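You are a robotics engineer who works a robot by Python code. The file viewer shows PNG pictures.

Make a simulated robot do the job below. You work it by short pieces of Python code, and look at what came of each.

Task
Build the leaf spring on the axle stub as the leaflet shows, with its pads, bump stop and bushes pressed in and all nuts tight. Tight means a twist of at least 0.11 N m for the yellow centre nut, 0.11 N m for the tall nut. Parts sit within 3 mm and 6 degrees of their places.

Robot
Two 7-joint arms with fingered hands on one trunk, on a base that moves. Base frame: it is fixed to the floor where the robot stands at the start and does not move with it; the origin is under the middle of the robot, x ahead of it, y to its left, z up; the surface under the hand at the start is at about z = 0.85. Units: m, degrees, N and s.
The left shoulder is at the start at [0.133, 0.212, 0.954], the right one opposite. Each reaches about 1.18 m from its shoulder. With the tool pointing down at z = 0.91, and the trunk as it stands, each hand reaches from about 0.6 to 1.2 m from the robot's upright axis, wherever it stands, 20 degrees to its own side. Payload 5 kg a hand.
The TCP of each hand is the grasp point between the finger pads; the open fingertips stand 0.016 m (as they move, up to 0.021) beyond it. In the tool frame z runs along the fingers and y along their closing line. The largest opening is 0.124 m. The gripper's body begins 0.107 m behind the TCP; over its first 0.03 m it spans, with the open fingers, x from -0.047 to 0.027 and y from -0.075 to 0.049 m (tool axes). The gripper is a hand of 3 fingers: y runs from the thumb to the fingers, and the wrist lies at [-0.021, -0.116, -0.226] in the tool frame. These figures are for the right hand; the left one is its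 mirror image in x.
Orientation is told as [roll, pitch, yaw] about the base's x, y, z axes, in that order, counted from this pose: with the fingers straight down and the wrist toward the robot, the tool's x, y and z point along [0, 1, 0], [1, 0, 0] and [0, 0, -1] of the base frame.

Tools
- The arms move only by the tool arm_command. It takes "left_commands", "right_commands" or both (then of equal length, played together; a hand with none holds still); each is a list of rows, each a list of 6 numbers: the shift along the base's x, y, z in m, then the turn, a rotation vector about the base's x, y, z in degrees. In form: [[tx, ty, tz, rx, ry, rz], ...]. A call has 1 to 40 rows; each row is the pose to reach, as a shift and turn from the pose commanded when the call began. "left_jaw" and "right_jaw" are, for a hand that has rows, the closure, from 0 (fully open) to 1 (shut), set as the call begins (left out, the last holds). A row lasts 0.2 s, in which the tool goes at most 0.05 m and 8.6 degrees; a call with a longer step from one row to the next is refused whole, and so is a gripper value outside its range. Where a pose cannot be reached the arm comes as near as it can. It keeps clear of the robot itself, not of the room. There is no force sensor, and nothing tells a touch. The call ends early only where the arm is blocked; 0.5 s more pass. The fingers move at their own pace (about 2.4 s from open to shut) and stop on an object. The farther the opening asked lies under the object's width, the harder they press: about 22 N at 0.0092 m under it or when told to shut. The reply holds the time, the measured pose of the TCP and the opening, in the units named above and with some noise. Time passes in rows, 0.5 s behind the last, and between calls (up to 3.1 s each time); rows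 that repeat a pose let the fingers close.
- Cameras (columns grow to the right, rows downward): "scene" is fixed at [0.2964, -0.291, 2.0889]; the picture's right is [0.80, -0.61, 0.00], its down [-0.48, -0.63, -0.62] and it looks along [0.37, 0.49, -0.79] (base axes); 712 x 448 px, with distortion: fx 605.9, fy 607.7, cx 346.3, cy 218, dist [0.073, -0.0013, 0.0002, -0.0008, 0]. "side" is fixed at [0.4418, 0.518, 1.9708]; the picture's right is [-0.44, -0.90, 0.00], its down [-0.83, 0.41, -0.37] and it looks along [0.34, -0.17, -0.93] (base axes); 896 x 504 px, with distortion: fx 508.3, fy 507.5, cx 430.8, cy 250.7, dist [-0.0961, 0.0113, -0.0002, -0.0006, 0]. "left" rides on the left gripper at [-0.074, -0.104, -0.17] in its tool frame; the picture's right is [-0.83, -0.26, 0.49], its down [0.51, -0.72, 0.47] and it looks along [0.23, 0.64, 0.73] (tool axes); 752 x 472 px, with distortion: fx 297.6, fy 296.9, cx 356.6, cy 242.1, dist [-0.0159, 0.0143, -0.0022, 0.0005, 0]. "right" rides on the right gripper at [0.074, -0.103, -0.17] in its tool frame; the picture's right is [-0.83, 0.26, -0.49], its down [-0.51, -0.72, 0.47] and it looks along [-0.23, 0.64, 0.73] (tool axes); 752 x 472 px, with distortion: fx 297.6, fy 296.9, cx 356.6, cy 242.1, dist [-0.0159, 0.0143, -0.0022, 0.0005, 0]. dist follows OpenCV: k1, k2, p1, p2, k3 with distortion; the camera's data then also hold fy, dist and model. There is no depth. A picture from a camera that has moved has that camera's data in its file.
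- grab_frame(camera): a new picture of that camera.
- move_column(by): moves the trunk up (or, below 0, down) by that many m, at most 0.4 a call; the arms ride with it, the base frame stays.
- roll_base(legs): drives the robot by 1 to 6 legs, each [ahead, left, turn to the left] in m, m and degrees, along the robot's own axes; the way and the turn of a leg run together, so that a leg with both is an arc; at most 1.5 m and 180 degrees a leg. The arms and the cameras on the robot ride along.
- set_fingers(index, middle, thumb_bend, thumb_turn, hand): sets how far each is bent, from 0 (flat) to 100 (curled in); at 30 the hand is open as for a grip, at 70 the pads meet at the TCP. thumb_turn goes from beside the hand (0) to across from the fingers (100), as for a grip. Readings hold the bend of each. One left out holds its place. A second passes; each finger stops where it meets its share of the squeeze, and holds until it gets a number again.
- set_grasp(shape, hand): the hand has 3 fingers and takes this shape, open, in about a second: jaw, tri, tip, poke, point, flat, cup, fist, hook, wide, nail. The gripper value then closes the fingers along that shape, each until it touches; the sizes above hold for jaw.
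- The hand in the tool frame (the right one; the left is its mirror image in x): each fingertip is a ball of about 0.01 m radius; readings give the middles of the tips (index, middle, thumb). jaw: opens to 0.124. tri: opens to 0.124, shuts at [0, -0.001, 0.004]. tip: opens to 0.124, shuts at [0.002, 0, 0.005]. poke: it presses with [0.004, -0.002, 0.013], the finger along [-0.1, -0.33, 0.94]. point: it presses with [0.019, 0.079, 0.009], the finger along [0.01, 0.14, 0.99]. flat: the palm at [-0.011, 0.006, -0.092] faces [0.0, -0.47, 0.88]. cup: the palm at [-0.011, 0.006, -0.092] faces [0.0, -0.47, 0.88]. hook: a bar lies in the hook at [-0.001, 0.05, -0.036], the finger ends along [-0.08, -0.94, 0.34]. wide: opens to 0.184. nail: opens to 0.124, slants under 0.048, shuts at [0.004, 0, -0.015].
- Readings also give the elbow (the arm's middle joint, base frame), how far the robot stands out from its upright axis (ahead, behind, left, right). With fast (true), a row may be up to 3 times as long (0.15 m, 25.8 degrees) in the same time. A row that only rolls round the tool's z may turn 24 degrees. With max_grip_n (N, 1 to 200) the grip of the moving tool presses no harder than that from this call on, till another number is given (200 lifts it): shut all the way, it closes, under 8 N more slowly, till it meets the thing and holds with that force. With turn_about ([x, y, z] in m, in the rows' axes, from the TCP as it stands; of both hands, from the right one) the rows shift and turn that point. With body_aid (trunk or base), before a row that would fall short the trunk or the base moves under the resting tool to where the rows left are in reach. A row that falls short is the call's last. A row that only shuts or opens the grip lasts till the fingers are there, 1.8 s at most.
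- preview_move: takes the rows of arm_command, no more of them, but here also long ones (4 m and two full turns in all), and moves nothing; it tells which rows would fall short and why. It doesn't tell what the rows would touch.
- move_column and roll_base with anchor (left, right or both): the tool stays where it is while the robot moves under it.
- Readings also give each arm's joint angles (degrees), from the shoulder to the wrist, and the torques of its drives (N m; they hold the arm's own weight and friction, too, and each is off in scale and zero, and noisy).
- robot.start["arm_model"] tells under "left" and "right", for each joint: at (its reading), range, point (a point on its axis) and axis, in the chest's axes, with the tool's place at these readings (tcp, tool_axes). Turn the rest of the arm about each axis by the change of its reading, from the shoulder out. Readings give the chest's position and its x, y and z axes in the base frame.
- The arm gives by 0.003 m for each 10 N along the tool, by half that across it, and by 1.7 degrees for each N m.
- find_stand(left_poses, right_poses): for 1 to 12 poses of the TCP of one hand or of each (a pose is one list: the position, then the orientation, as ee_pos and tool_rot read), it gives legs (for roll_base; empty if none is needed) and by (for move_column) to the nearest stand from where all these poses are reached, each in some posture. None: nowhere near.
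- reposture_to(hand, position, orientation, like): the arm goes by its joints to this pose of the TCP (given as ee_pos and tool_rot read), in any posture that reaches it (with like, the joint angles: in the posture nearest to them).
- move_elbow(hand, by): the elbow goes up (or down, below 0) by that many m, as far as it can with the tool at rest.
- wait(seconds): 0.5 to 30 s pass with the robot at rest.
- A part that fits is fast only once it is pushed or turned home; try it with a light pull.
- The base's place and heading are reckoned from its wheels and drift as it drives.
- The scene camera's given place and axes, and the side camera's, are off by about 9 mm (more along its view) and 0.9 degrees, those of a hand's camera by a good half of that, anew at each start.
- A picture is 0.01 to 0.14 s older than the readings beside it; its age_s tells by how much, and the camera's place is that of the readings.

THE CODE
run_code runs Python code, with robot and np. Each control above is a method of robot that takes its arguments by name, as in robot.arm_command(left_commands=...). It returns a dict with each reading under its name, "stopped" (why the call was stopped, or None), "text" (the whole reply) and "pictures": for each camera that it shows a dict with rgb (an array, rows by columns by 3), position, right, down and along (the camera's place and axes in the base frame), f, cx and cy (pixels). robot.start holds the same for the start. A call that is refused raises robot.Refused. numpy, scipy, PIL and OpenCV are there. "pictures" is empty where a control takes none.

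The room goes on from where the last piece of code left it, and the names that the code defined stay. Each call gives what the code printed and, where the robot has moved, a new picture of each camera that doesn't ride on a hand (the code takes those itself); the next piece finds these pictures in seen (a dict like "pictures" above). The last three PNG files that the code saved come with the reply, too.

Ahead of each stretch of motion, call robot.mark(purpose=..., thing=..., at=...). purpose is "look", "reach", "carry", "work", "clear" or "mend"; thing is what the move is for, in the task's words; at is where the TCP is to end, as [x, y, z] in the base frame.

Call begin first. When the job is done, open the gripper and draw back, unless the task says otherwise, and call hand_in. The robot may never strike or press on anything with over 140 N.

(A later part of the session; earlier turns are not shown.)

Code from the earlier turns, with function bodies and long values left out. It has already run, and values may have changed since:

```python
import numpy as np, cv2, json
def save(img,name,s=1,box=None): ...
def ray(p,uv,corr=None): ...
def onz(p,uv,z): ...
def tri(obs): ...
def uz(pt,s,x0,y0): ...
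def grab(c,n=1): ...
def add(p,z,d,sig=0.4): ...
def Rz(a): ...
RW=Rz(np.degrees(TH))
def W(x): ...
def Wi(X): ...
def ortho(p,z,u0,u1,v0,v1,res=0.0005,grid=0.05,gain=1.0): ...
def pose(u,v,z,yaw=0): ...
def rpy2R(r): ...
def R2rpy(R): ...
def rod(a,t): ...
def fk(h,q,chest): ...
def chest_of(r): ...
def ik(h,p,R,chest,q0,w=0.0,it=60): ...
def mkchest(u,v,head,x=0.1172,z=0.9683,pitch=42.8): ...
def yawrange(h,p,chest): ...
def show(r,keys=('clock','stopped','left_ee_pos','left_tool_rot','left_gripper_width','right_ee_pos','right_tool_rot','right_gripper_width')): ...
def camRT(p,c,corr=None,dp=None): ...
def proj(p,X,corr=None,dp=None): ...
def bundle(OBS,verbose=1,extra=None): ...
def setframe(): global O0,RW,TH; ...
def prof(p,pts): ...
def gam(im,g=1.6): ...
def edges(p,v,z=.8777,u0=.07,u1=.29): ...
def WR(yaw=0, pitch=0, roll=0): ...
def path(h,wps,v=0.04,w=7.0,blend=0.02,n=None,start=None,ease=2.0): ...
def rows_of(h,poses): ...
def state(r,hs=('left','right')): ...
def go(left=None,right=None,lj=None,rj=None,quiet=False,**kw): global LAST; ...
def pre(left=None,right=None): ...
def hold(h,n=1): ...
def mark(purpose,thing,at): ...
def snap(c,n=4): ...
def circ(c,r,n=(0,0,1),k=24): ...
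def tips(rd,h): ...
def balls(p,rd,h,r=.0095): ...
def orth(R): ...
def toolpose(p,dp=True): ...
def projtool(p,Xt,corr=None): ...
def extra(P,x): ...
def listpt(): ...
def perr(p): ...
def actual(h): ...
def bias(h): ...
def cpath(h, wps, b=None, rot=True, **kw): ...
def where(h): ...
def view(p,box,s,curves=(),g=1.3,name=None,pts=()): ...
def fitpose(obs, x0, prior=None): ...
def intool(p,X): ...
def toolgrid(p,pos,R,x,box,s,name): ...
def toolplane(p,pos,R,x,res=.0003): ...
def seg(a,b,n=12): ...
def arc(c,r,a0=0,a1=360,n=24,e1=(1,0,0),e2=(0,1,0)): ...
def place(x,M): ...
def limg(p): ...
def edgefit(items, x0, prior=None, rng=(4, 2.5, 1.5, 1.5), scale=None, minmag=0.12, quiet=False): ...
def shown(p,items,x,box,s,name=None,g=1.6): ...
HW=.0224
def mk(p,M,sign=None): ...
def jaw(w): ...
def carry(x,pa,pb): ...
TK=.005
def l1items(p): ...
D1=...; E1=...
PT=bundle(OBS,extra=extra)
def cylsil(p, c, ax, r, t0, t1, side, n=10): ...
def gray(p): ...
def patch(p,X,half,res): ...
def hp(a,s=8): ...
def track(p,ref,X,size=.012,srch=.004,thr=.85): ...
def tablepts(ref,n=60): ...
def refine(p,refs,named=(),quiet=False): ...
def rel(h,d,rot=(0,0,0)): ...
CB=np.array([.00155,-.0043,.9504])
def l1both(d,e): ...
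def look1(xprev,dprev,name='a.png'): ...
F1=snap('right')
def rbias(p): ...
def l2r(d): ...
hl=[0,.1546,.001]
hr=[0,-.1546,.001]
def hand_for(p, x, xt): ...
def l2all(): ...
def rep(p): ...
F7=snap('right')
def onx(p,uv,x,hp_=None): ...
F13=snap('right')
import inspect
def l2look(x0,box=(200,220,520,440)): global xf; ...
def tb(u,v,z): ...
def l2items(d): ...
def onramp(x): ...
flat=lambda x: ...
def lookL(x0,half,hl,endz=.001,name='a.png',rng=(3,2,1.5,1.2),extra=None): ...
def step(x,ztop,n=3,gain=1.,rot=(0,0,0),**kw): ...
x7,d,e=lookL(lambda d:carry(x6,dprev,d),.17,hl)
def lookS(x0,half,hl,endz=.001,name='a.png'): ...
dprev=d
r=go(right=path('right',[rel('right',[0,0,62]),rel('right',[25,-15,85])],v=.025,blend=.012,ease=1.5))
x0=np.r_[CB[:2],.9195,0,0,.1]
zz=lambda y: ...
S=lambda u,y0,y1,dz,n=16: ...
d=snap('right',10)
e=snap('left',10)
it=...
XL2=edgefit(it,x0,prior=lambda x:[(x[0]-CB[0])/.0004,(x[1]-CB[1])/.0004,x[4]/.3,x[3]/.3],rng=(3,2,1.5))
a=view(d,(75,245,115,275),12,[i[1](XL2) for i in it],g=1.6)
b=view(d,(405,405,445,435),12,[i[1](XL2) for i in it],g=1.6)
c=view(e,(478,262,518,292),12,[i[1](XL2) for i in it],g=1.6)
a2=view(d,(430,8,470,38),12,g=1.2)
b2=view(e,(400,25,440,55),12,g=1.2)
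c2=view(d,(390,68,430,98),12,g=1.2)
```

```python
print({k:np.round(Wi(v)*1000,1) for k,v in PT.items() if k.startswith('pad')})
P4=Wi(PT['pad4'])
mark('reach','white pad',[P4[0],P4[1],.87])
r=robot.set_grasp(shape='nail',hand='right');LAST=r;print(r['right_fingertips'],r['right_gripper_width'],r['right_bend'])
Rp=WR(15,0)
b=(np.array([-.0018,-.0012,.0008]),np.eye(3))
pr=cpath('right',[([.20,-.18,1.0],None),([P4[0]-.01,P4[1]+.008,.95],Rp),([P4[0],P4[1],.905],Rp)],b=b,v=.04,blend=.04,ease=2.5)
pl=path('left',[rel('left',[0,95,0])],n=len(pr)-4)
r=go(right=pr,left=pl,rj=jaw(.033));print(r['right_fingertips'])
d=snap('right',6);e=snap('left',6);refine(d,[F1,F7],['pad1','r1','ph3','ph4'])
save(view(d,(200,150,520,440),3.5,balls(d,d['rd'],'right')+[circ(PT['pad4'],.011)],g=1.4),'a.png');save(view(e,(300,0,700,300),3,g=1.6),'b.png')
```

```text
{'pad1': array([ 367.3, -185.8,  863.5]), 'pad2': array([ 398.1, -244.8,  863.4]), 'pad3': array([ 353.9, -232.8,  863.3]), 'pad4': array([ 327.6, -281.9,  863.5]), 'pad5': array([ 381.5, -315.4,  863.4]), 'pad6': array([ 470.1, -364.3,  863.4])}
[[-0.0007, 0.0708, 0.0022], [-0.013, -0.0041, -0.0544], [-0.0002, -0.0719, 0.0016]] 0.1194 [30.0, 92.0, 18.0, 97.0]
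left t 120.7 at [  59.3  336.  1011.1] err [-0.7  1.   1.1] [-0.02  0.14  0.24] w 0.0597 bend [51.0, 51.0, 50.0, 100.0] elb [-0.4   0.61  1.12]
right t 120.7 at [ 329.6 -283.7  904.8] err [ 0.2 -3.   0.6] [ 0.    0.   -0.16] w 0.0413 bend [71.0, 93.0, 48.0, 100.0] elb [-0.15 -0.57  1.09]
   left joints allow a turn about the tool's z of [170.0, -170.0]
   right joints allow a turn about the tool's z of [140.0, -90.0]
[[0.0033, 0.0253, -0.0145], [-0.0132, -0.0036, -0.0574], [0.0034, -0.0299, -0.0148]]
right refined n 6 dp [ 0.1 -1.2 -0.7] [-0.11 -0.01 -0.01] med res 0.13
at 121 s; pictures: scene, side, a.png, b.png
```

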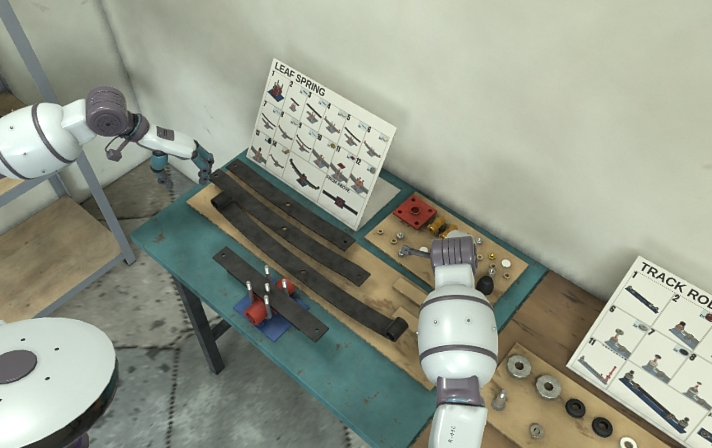

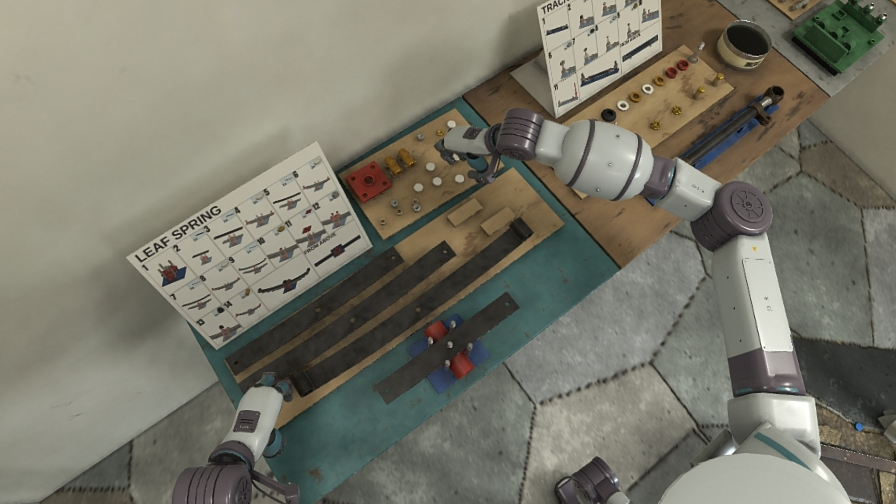

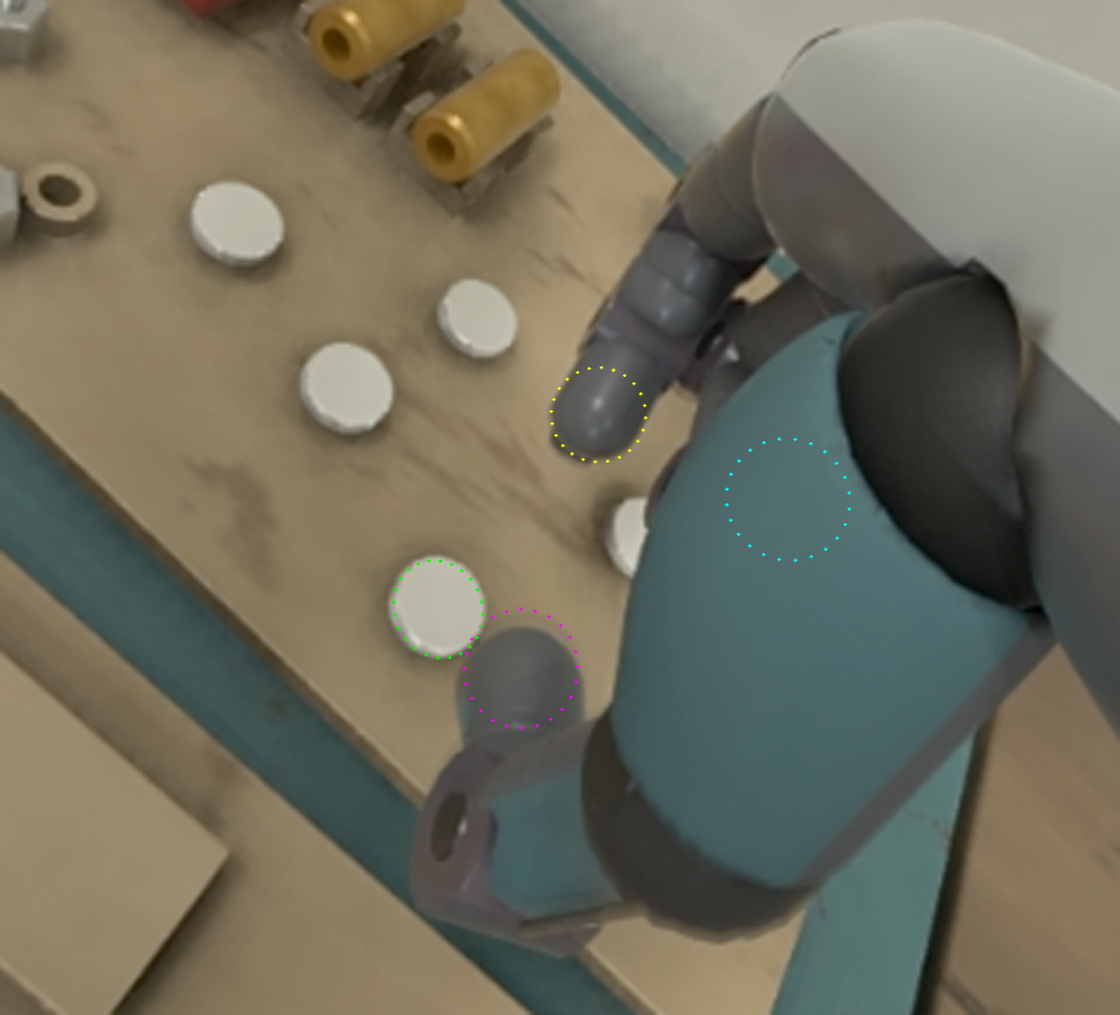

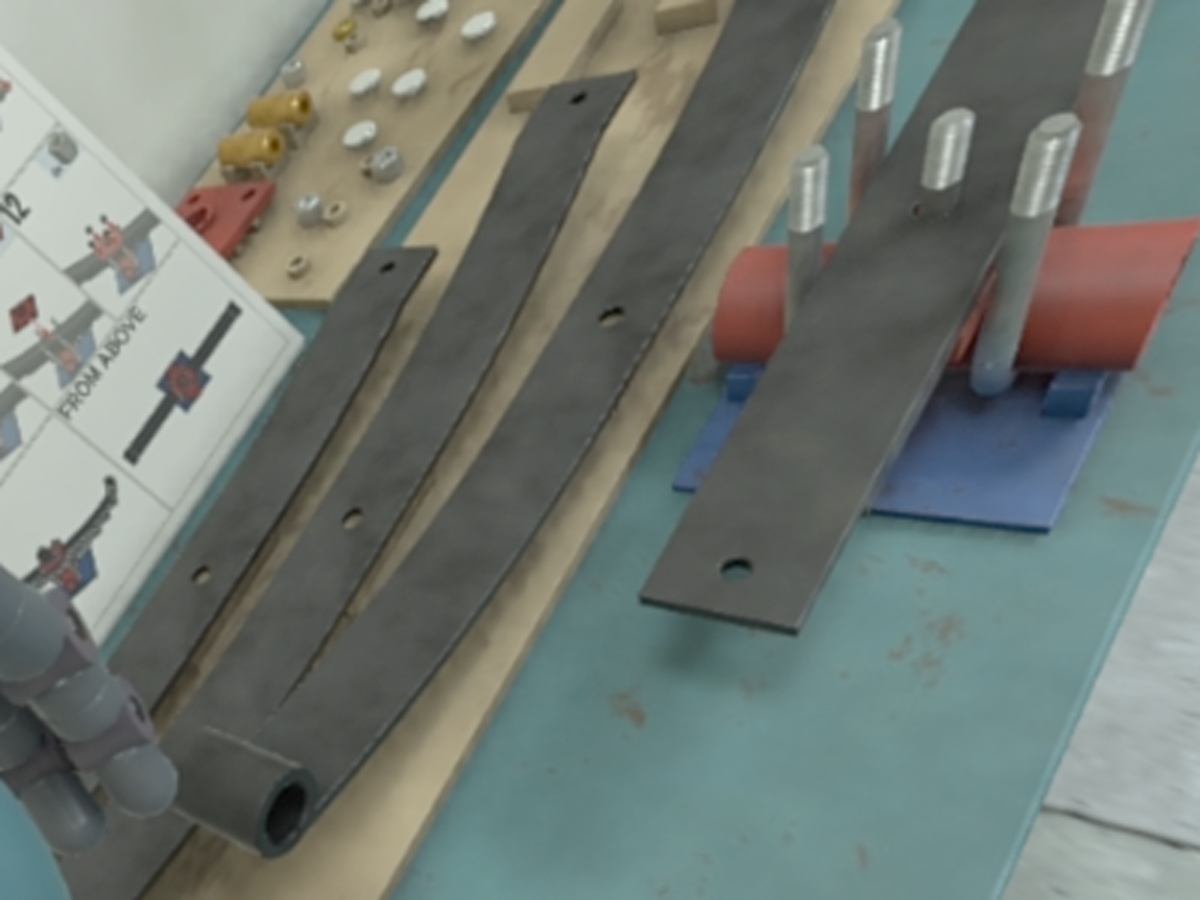

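```python
d=snap('right',10);refine(d,[F1,F7],['pad1','r1','ph3','ph4'])
def padfit(d,c,z=None,e=None,r=.011,rng=(2,1.5,1.2),a0=0,a1=360):
    z=c[2] if z is None else z
    it=[(d,lambda x:W(arc([x[0],x[1],z],x[2],a0,a1,30)))]
    x=edgefit(it,[c[0],c[1],r],rng=rng); return x,it[0][1](x)
xp,cv=padfit(d,P4)
a=view(d,(300,295,355,350),14,[cv,cv-[0,0,.003],circ(W([xp[0],xp[1],.856]),.0045)],g=1.0)
b_=view(d,(345,240,400,295),14,balls(d,d['rd'],'right')[:1],g=1.6)
save(np.hstack([a,b_]),'a.png');print(intool(d,W([xp[0],xp[1],.8634]))*1000,rbias(d)[0]*1000)
c=view(d,(245,190,315,280),11,[circ(PT['pad1'],.011),circ(PT['pad1']-[0,0,.003],.011),circ(PT['pad3'],.011),circ(PT['pad3']-[0,0,.003],.011)],g=1.0);save(c,'b.png')
```

```text
right refined n 6 dp [ 0.1 -1.3 -0.7] [-0.11 -0.01 -0.01] med res 0.12
fit [ 328.35 -281.59   11.22] sd [0.13 0.1  0.08] rms [(0.15, 27)]
[ 2.7504  0.1492 42.0275] [-0.6022 -3.5445  1.2314]
at 121 s; pictures: a.png, b.png
```

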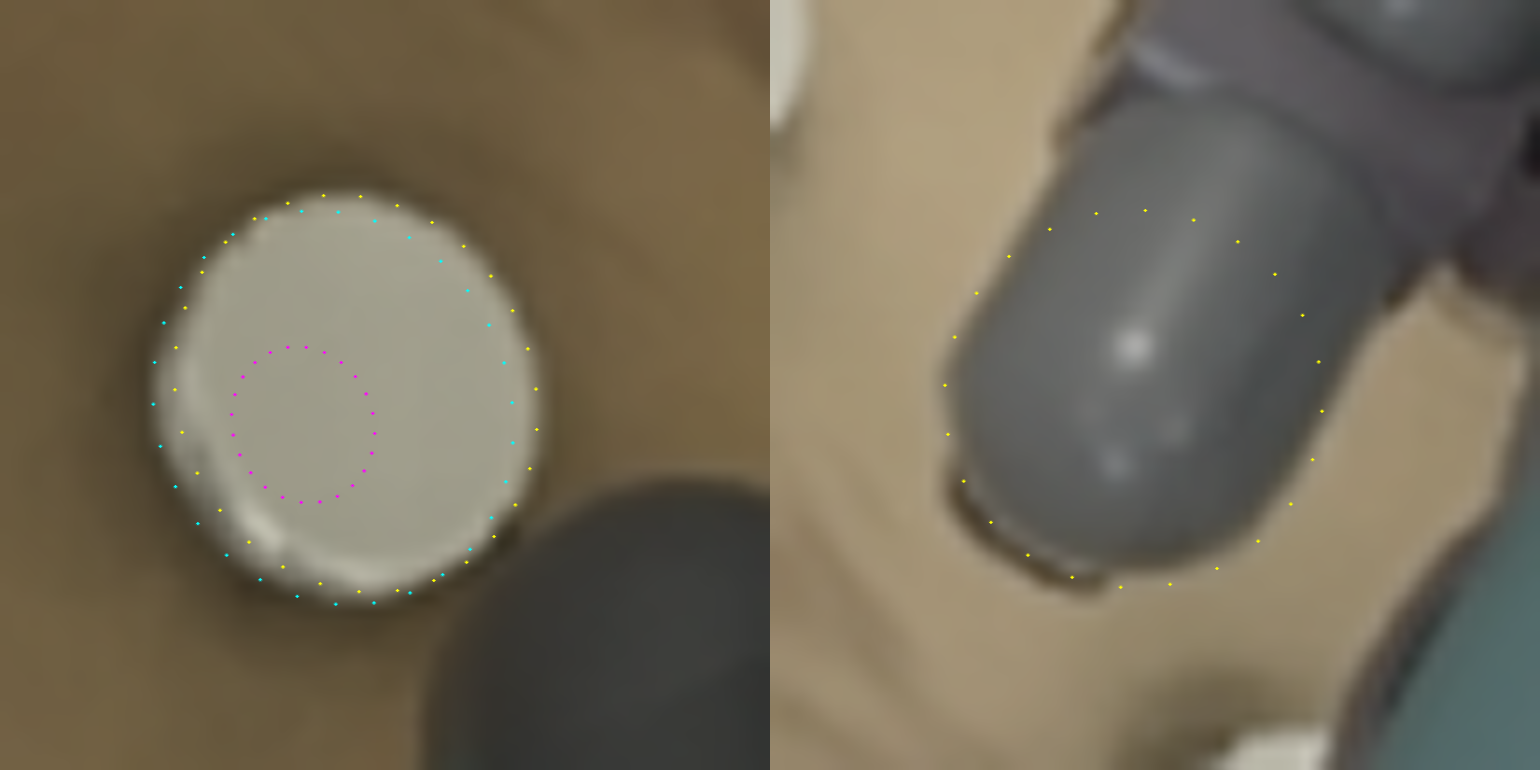

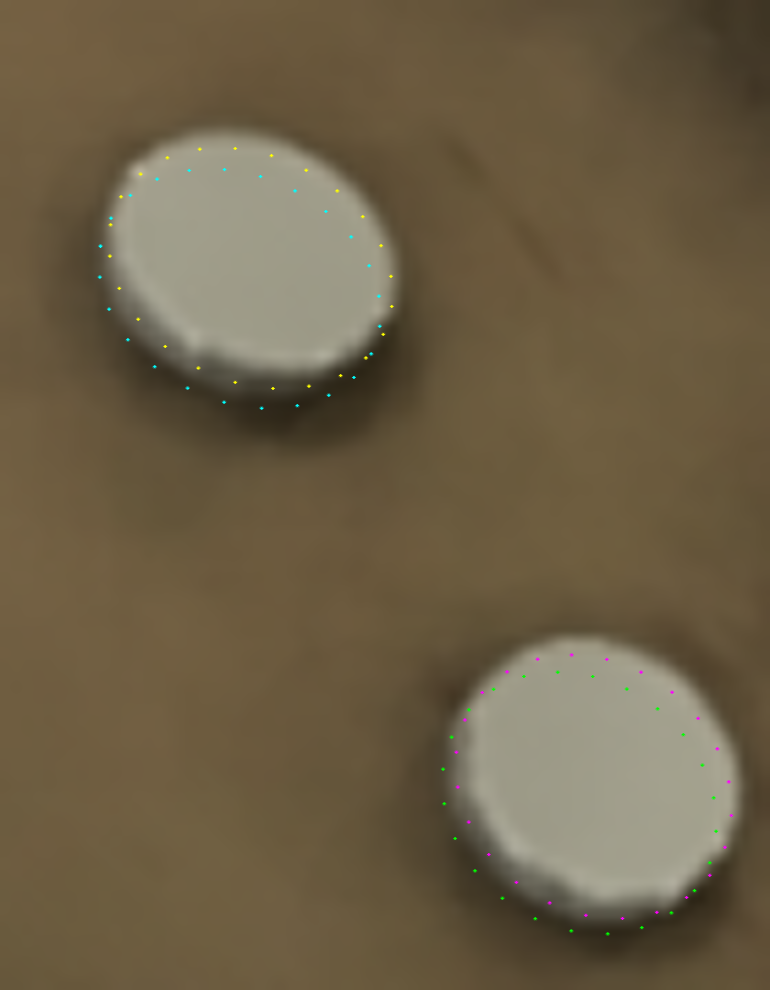

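```python
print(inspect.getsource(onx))
for pt in [(1015-770,565),(950-770,490),(1095-770,598)]:
    uv=uz(pt,14,345,240)
    print([np.round(np.array(onx(d,uv,x))*1000,1) for x in (-.002,.0033,.0085)])
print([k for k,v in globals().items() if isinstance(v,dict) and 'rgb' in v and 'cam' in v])
```

```text
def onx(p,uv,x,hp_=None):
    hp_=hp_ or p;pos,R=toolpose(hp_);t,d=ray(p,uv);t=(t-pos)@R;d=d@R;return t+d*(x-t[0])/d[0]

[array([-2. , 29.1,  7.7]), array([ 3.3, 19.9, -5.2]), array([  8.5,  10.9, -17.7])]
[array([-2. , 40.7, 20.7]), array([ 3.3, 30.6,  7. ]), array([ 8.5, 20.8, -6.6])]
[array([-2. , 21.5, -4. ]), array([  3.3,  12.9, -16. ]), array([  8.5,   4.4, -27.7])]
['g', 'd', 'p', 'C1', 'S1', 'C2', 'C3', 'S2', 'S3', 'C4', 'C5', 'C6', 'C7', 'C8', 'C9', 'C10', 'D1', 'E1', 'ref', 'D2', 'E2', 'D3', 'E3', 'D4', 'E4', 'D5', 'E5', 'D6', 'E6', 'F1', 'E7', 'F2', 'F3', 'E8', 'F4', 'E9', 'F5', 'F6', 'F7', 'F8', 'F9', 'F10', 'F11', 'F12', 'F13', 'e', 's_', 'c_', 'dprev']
at 121 s; pictures: none, as the robot has not moved
```

```python
def cylitems(p,c0,f,top=80,bot=50,n=14):
    # f(x)-> (u,v,ztop,r,thick)
    cam=Wi(camRT(p,p['cam'])[1]); a=np.degrees(np.arctan2(c0[1]-cam[1],c0[0]-cam[0]))
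    its=[(p,lambda x:W(arc(f(x)[:3],f(x)[3],a-top,a+top,n)))]
    if bot: its.append((p,lambda x:W(arc(np.array(f(x)[:3])-[0,0,f(x)[4]],f(x)[3],a+180-bot,a+180+bot,n//2+1))))
    return its
for q in (F1,F7,F13):
    pos,R=toolpose(q); print(np.round(Wi(camRT(q,'right')[1])*1000),'dp' in q)
its=[]
names=['pad1','pad3']
for i,nm in enumerate(names):
    for q in (d,F1,F7,F13):
        its+=cylitems(q,Wi(PT[nm]),lambda x,i=i:(x[3+2*i],x[4+2*i],x[0],x[1],x[2]))
x0=[.8645,.011,.003,*Wi(PT['pad1'])[:2],*Wi(PT['pad3'])[:2]]
xx=edgefit(its,x0,rng=(2,1.5,1),scale=[1e-3]*7)
ims=[]
for q in (d,F1,F7,F13):
    c=proj(q,(PT['pad1']+PT['pad3'])/2); ims.append(view(q,(round(c[0])-35,round(c[1])-40,round(c[0])+35,round(c[1])+40),6,[i[1](xx) for i in its if i[0] is q],g=1.1))
save(np.hstack(ims),'a.png')
```

```text
[ 143. -151. 1078.] True
[ 126. -153. 1082.] True
[  58. -152. 1038.] True
fit [ 864.83   10.8     3.64  367.73 -185.22  354.67 -232.47] sd [0.2  0.11 0.29 0.19 0.09 0.19 0.11] rms [(0.09, 14), (0.06, 7), (0.14, 14), (0.29, 6), (0.01, 14), (0.23, 8), (0.08, 14), (0.11, 7), (0.07, 14), (0.32, 8), (0.15, 5), (0.36, 6), (0.06, 11), (0.36, 7), (0.14, 12), (0.13, 7)]
at 121 s; pictures: a.png
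```

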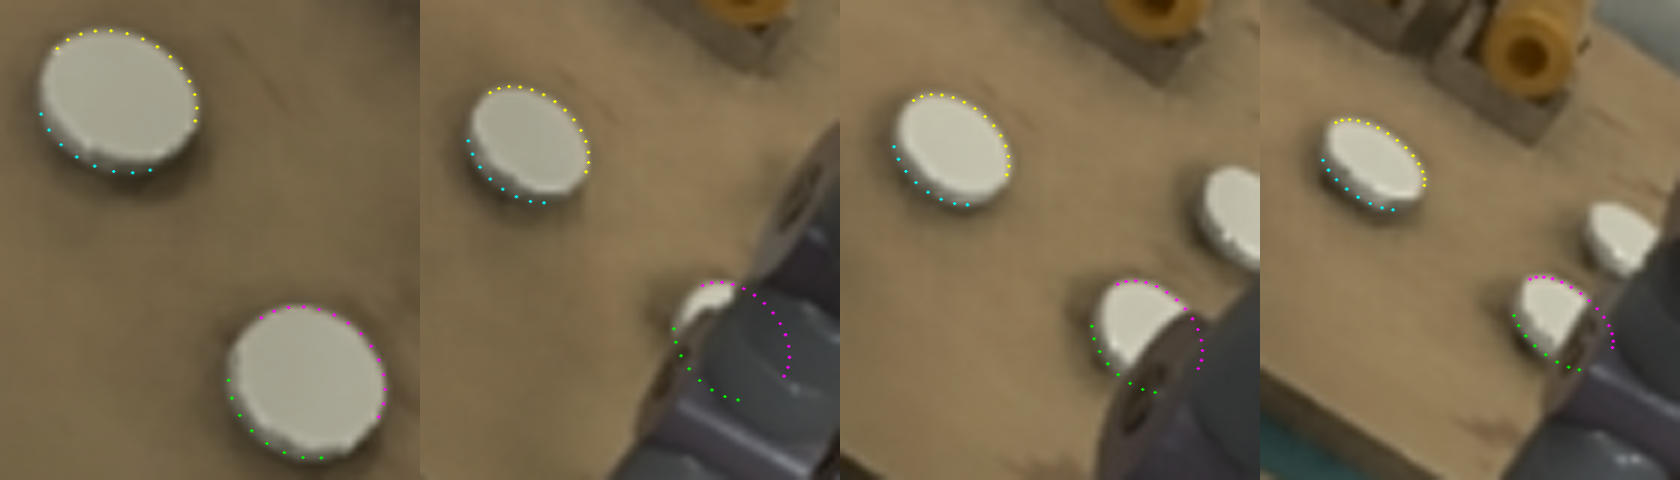

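```python
def padfit(d,c,z=.8649,rng=(2,1.5,1.2),e=None,quiet=False):
    its=cylitems(d,c,lambda x:(x[0],x[1],z,.0108,.0037),top=100,bot=50,n=20)
    x=edgefit(its,[c[0],c[1]],rng=rng,quiet=quiet); return np.array([x[0],x[1],z]),[i[1](x) for i in its]
def toolmove(d,X,tt):
    # shift (kit mm) of the tool that brings world point X (kit) to tool-frame place tt (mm)
    pos,R=toolpose(d); return (RW.T@(R@(intool(d,W(X))-np.array(tt)/1000.)))*1000
c4,cv=padfit(d,P4);mv=toolmove(d,c4,[3.5,-1.5,-5]);print(c4*1000,mv)
r=go(right=path('right',[rel('right',[mv[0],mv[1],-15]),rel('right',mv)],n=6,ease=1.5,blend=.005));print(r['right_fingertips'],r['right_joint torques'])
d=snap('right',6);refine(d,[F1,F7],['pad1','r1','ph3','ph4'])
print(intool(d,W(c4))*1000,rbias(d)[0]*1000,Wi(toolpose(d)[0])*1000)
save(view(d,(300,230,420,380),7,balls(d,d['rd'],'right')[::2]+cv,g=1.4),'a.png')
```

```text
fit [ 328.05 -281.42] sd [0.09 0.12] rms [(0.09, 20), (0.22, 11)]
[ 328.0543 -281.4188  864.9   ] [  1.617   -0.1741 -45.5223]
right t 122.6 at [ 331.1 -282.1  859.1] err [ 0.  -1.2  0.4] [ 0.1   0.03 -0.16] w 0.033 bend [70.0, 93.0, 50.0, 100.0] elb [-0.15 -0.57  1.07]
   right joints allow a turn about the tool's z of [140.0, -90.0]
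[[0.0029, 0.0272, -0.0138], [-0.0132, -0.0036, -0.0574], [0.0038, -0.0271, -0.0157]] [41.12, 3.94, 21.8, -2.81, -0.48, 0.85, -0.33]
right refined n 5 dp [ 2.3 -0.8 -0.5] [-0.02 -0.05 -0.01] med res 0.29
[ 2.9517 -1.5005 -6.9659] [-0.7308 -2.9921 -0.7419] [ 330.2869 -283.869   857.9358]
at 123 s; pictures: scene, side, a.png
```

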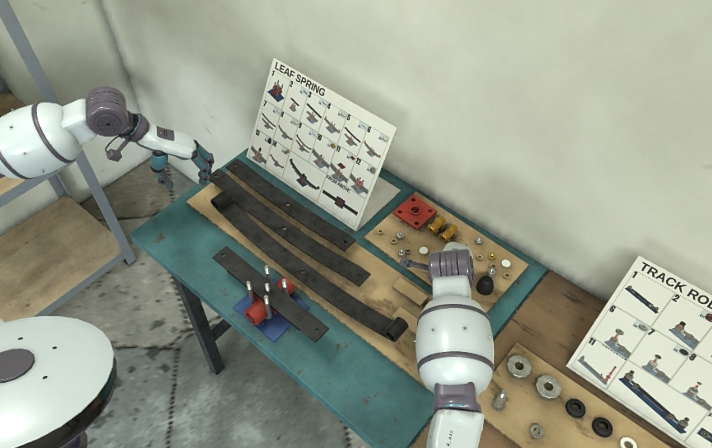

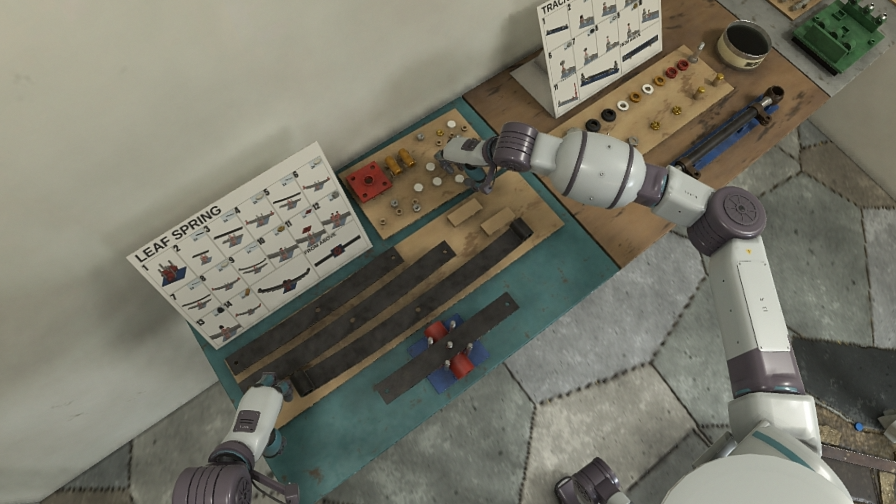

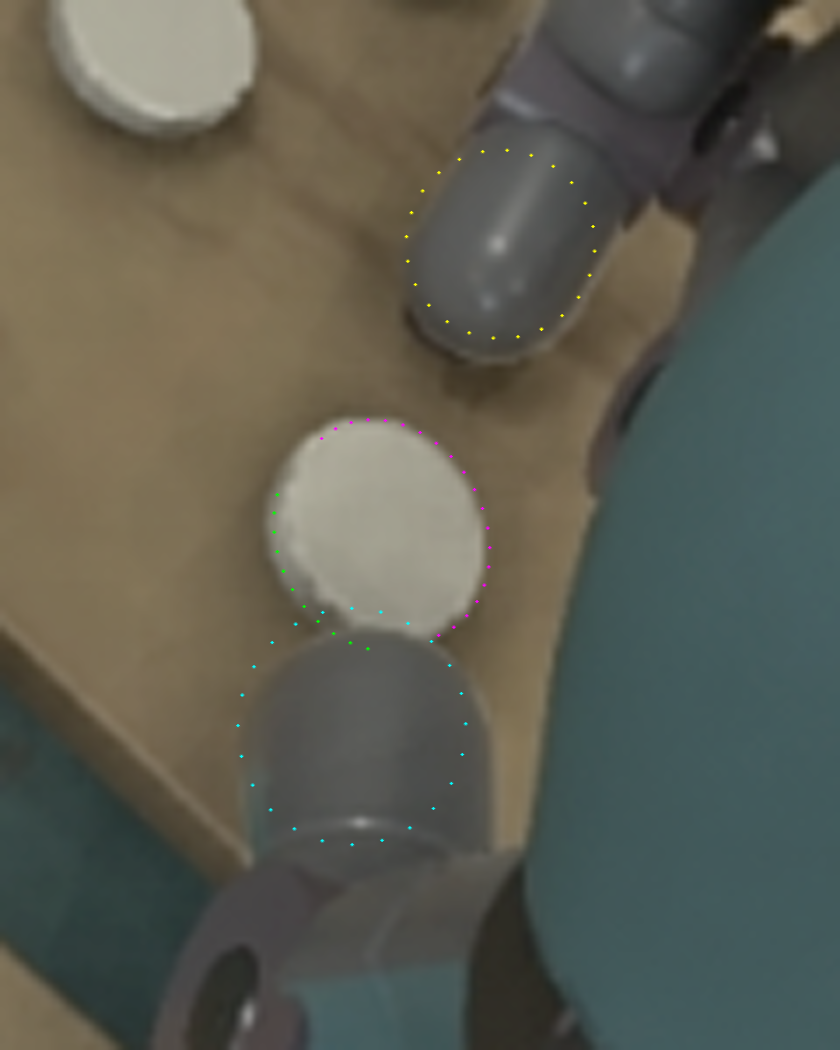

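```python
r=go(right=path('right',[rel('right',[0,0,-1.5])],n=1),quiet=True);print(r['right_joint torques']);where('right')
r=go(right=hold('right',1),rj=1.0,max_grip_n=6);print(r['right_fingertips'],r['right_joint torques'])
d=snap('right',6);refine(d,[F1,F7],['pad1','r1','ph3','ph4'])
print(intool(d,W(c4))*1000,rbias(d)[0]*1000,Wi(toolpose(d)[0])*1000)
save(view(d,(300,230,420,380),7,balls(d,d['rd'],'right')[::2]+cv,g=1.4),'a.png')
```

```text
[41.19, 4.93, 21.39, -3.07, -0.36, 0.88, -0.42]
right true [ 329.1 -282.5  858. ] rpy [ 0.1  -0.18 14.98] off cmd [-2.  -1.6  0.8]
right t 124.8 at [ 328.8 -282.4  858.4] err [-2.2 -1.5  1.2] [ 0.    0.   -0.16] w 0.0128 bend [74.0, 97.0, 50.0, 100.0] elb [-0.15 -0.57  1.07]
   right joints allow a turn about the tool's z of [140.0, -90.0]
[[0.0058, 0.0139, -0.0149], [-0.0129, -0.005, -0.0645], [0.0026, -0.0209, -0.0159]] [39.99, 4.43, 20.26, -3.29, -0.31, 0.49, -0.48]
right refined n 8 dp [-0.1 -0.3  0.4] [-0.   -0.06  0.  ] med res 0.25
[ 1.9086 -0.9282 -6.7313] [-1.5423 -2.1391  0.9959] [ 329.4755 -283.016   858.1736]
at 125 s; pictures: scene, side, a.png
```

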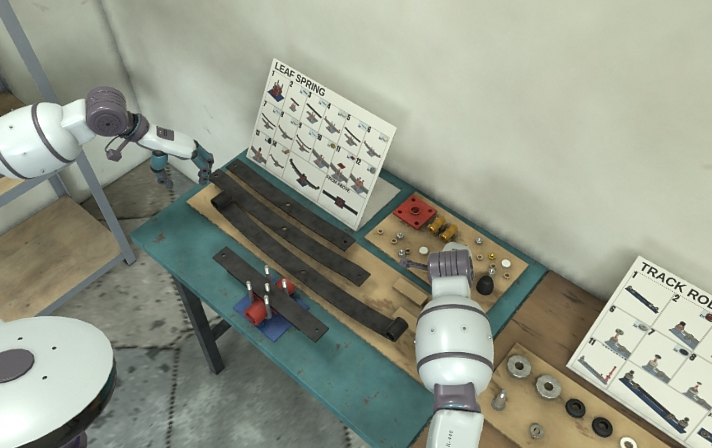

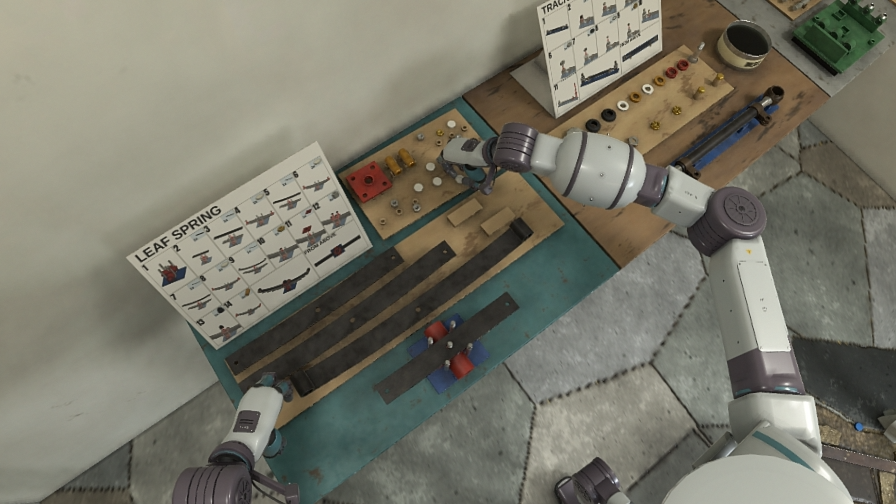

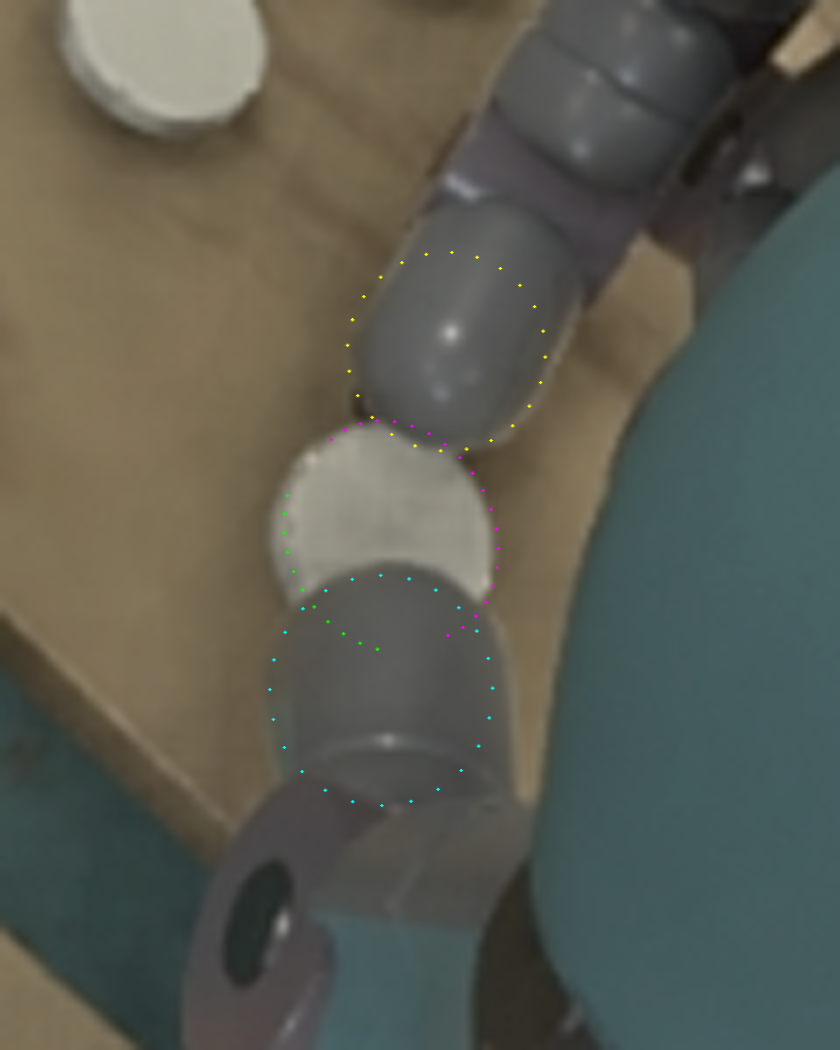

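```python
d0=d
c4b=edgefit([(d,lambda x:W(arc([x[0],x[1],.8649],.0108,-100,-50,8))),(d,lambda x:W(arc([x[0],x[1],.8649],.0108,40,70,6))),(d,lambda x:W(arc([x[0],x[1],.8612],.0108,100,150,8)))],c4[:2],rng=(2,1.5,1))
c4b=np.r_[c4b,.8649];tpad=intool(d,W(c4b));print('pad in tool',tpad*1000)
mark('carry','white pad',[.003,.148,.925])
r=go(right=path('right',[rel('right',[0,0,32])],n=5,ease=1));print(r['right_fingertips'])
d=snap('right',6);refine(d,[F1,F7],['pad1','r1','ph3','ph4'])
def padcv(d,t):
    pos,R=toolpose(d); return [pos+arc(t,.0108)@R.T,pos+arc(t+[0,0,.0037],.0108)@R.T]
save(np.hstack([view(d0,(325,270,385,340),12,padcv(d0,tpad),g=1.4),view(d,(325,270,385,340),12,padcv(d,tpad),g=1.4)]),'a.png')
```

```text
fit [ 327.06 -281.02] sd [0.18 0.1 ] rms [(0.19, 7), (0.09, 6), (0.41, 8)]
pad in tool [ 2.5459 -1.7833 -6.7357]
right t 126.2 at [ 328.9 -282.6  890.8] err [-2.1 -1.7  1.6] [ 0.    0.   -0.16] w 0.0116 bend [74.0, 100.0, 50.0, 100.0] elb [-0.15 -0.57  1.08]
   right joints allow a turn about the tool's z of [140.0, -90.0]
[[0.0046, 0.0141, -0.0137], [-0.0132, -0.0016, -0.071], [0.0026, -0.0209, -0.0159]]
right refined n 6 dp [ 0.  -0.3  0.1] [-0.01 -0.02 -0.04] med res 0.15
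at 126 s; pictures: scene, side, a.png
```

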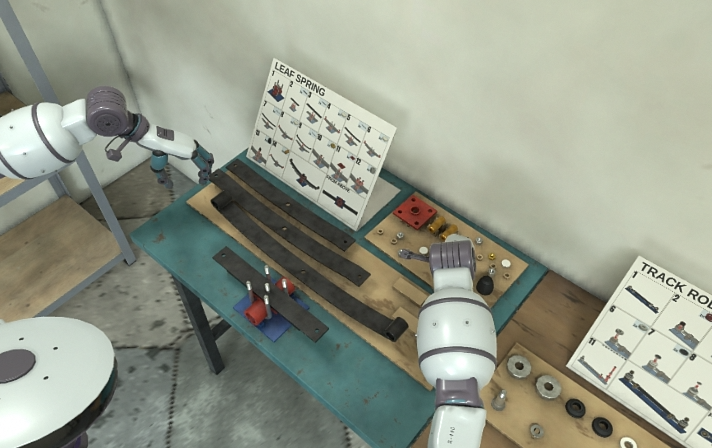

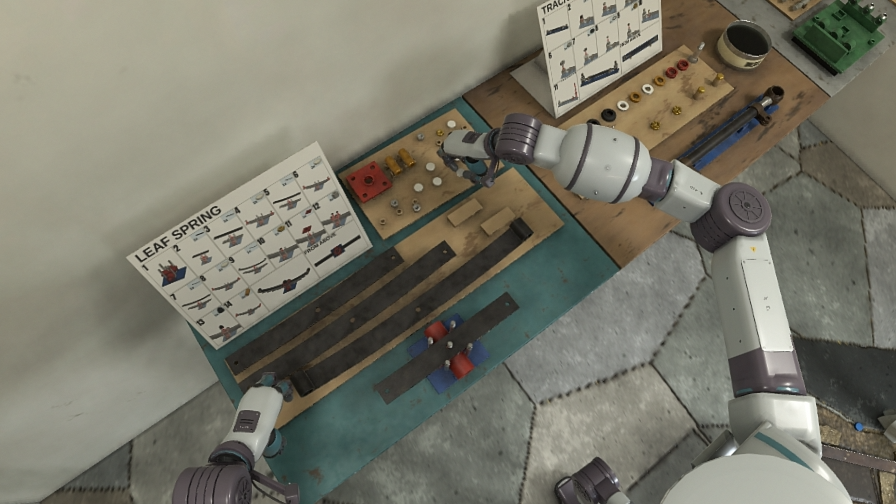

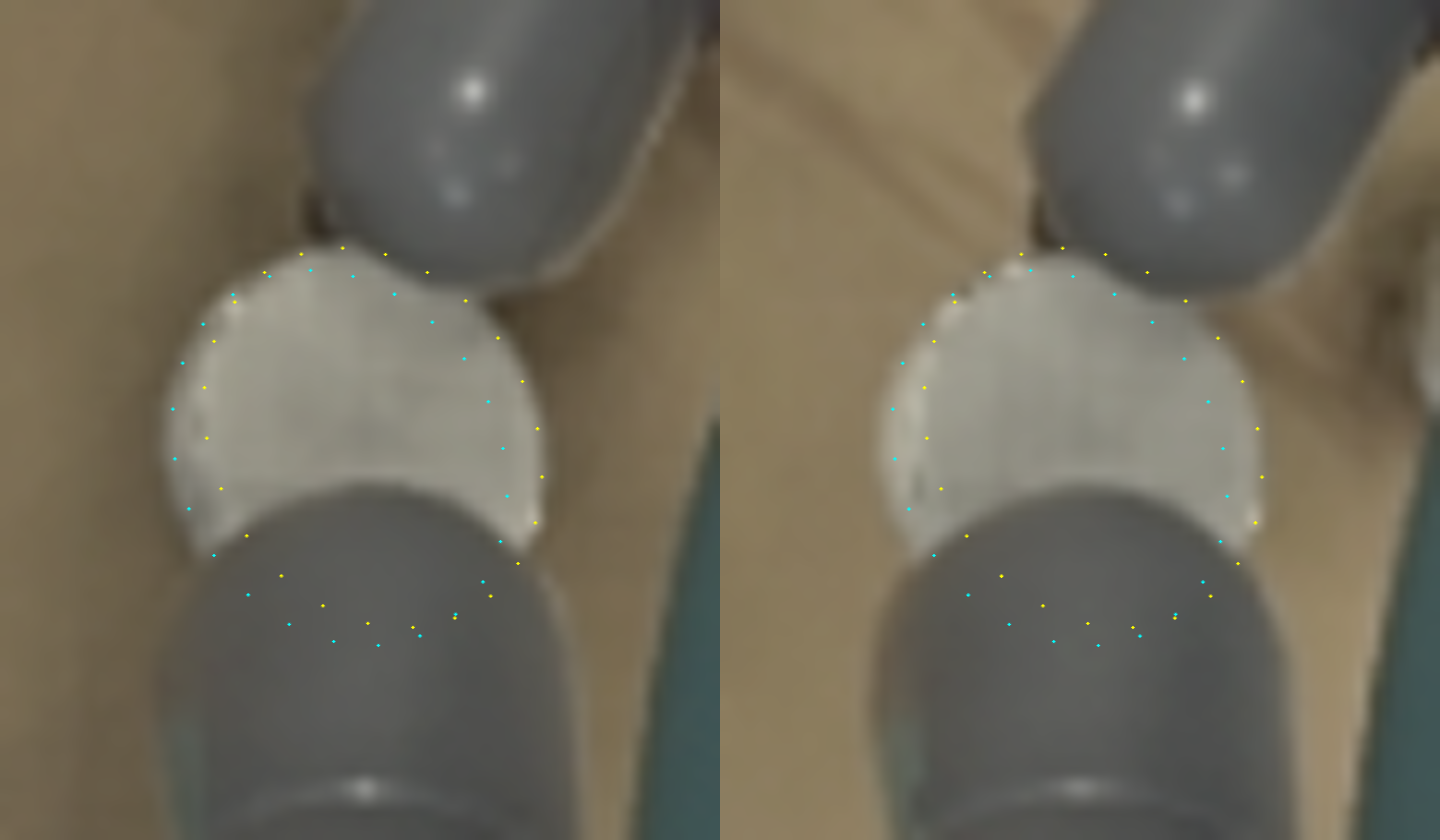

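```python
HL2=np.array([.0031,.151,.9205]);HR2=np.array([.001,-.1582,.921])
Rq=WR(22,0)
def tcp_for(X,R,t): return np.array(X)-RW.T@R@np.array(t)
pt=tcp_for(HL2+[0,0,.020],Rq,tpad);print(pt)
b=(np.array([-.0018,-.0018,.0008]),np.eye(3))
pth=cpath('right',[([.31,-.265,.965],None),([.13,-.02,1.0],None),(pt+[.02,-.025,.055],Rq),(pt,Rq)],b=b,v=.045,blend=.04,ease=2.5)
pre(right=pth);r=go(right=pth)
d=snap('right',8);e=snap('left',8);refine(d,[D1],['uNL']);refine(e,[E1],['uNL'])
hole=circ(W(HL2),.0045)
ce=proj(e,W(HL2+[0,0,.01]))
save(np.hstack([view(d,(290,260,400,370),7,padcv(d,tpad)+[hole],g=1.4),view(e,(ce[0]-40,ce[1]-50,ce[0]+37,ce[1]+27),10,padcv(d,tpad)+[hole],g=1.4)[:770]]),'a.png')
save(view(d,(0,0,752,472),1.6,g=1.4),'b.png');save(view(e,(0,0,752,472),1.6,g=1.4),'c.png')
```

```text
[0.0057 0.1493 0.9338]
['every row is in reach']
right t 130.1 at [  5.2 148.5 931.8] err [-2.3 -2.6 -1.2] [-0.04  0.09 -0.16] w 0.0112 bend [74.0, 100.0, 50.0, 100.0] elb [-0.05 -0.36  1.14]
   right joints allow a turn about the tool's z of [130.0, -230.0]
right refined n 8 dp [ 0.5  0.2 -1.3] [ 0.01 -0.01  0.08] med res 0.21
left refined n 19 dp [-0.6  0.5  0.2] [-0.02 -0.01 -0.01] med res 0.06
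at 130 s; pictures: scene, side, a.png, b.png, c.png
```

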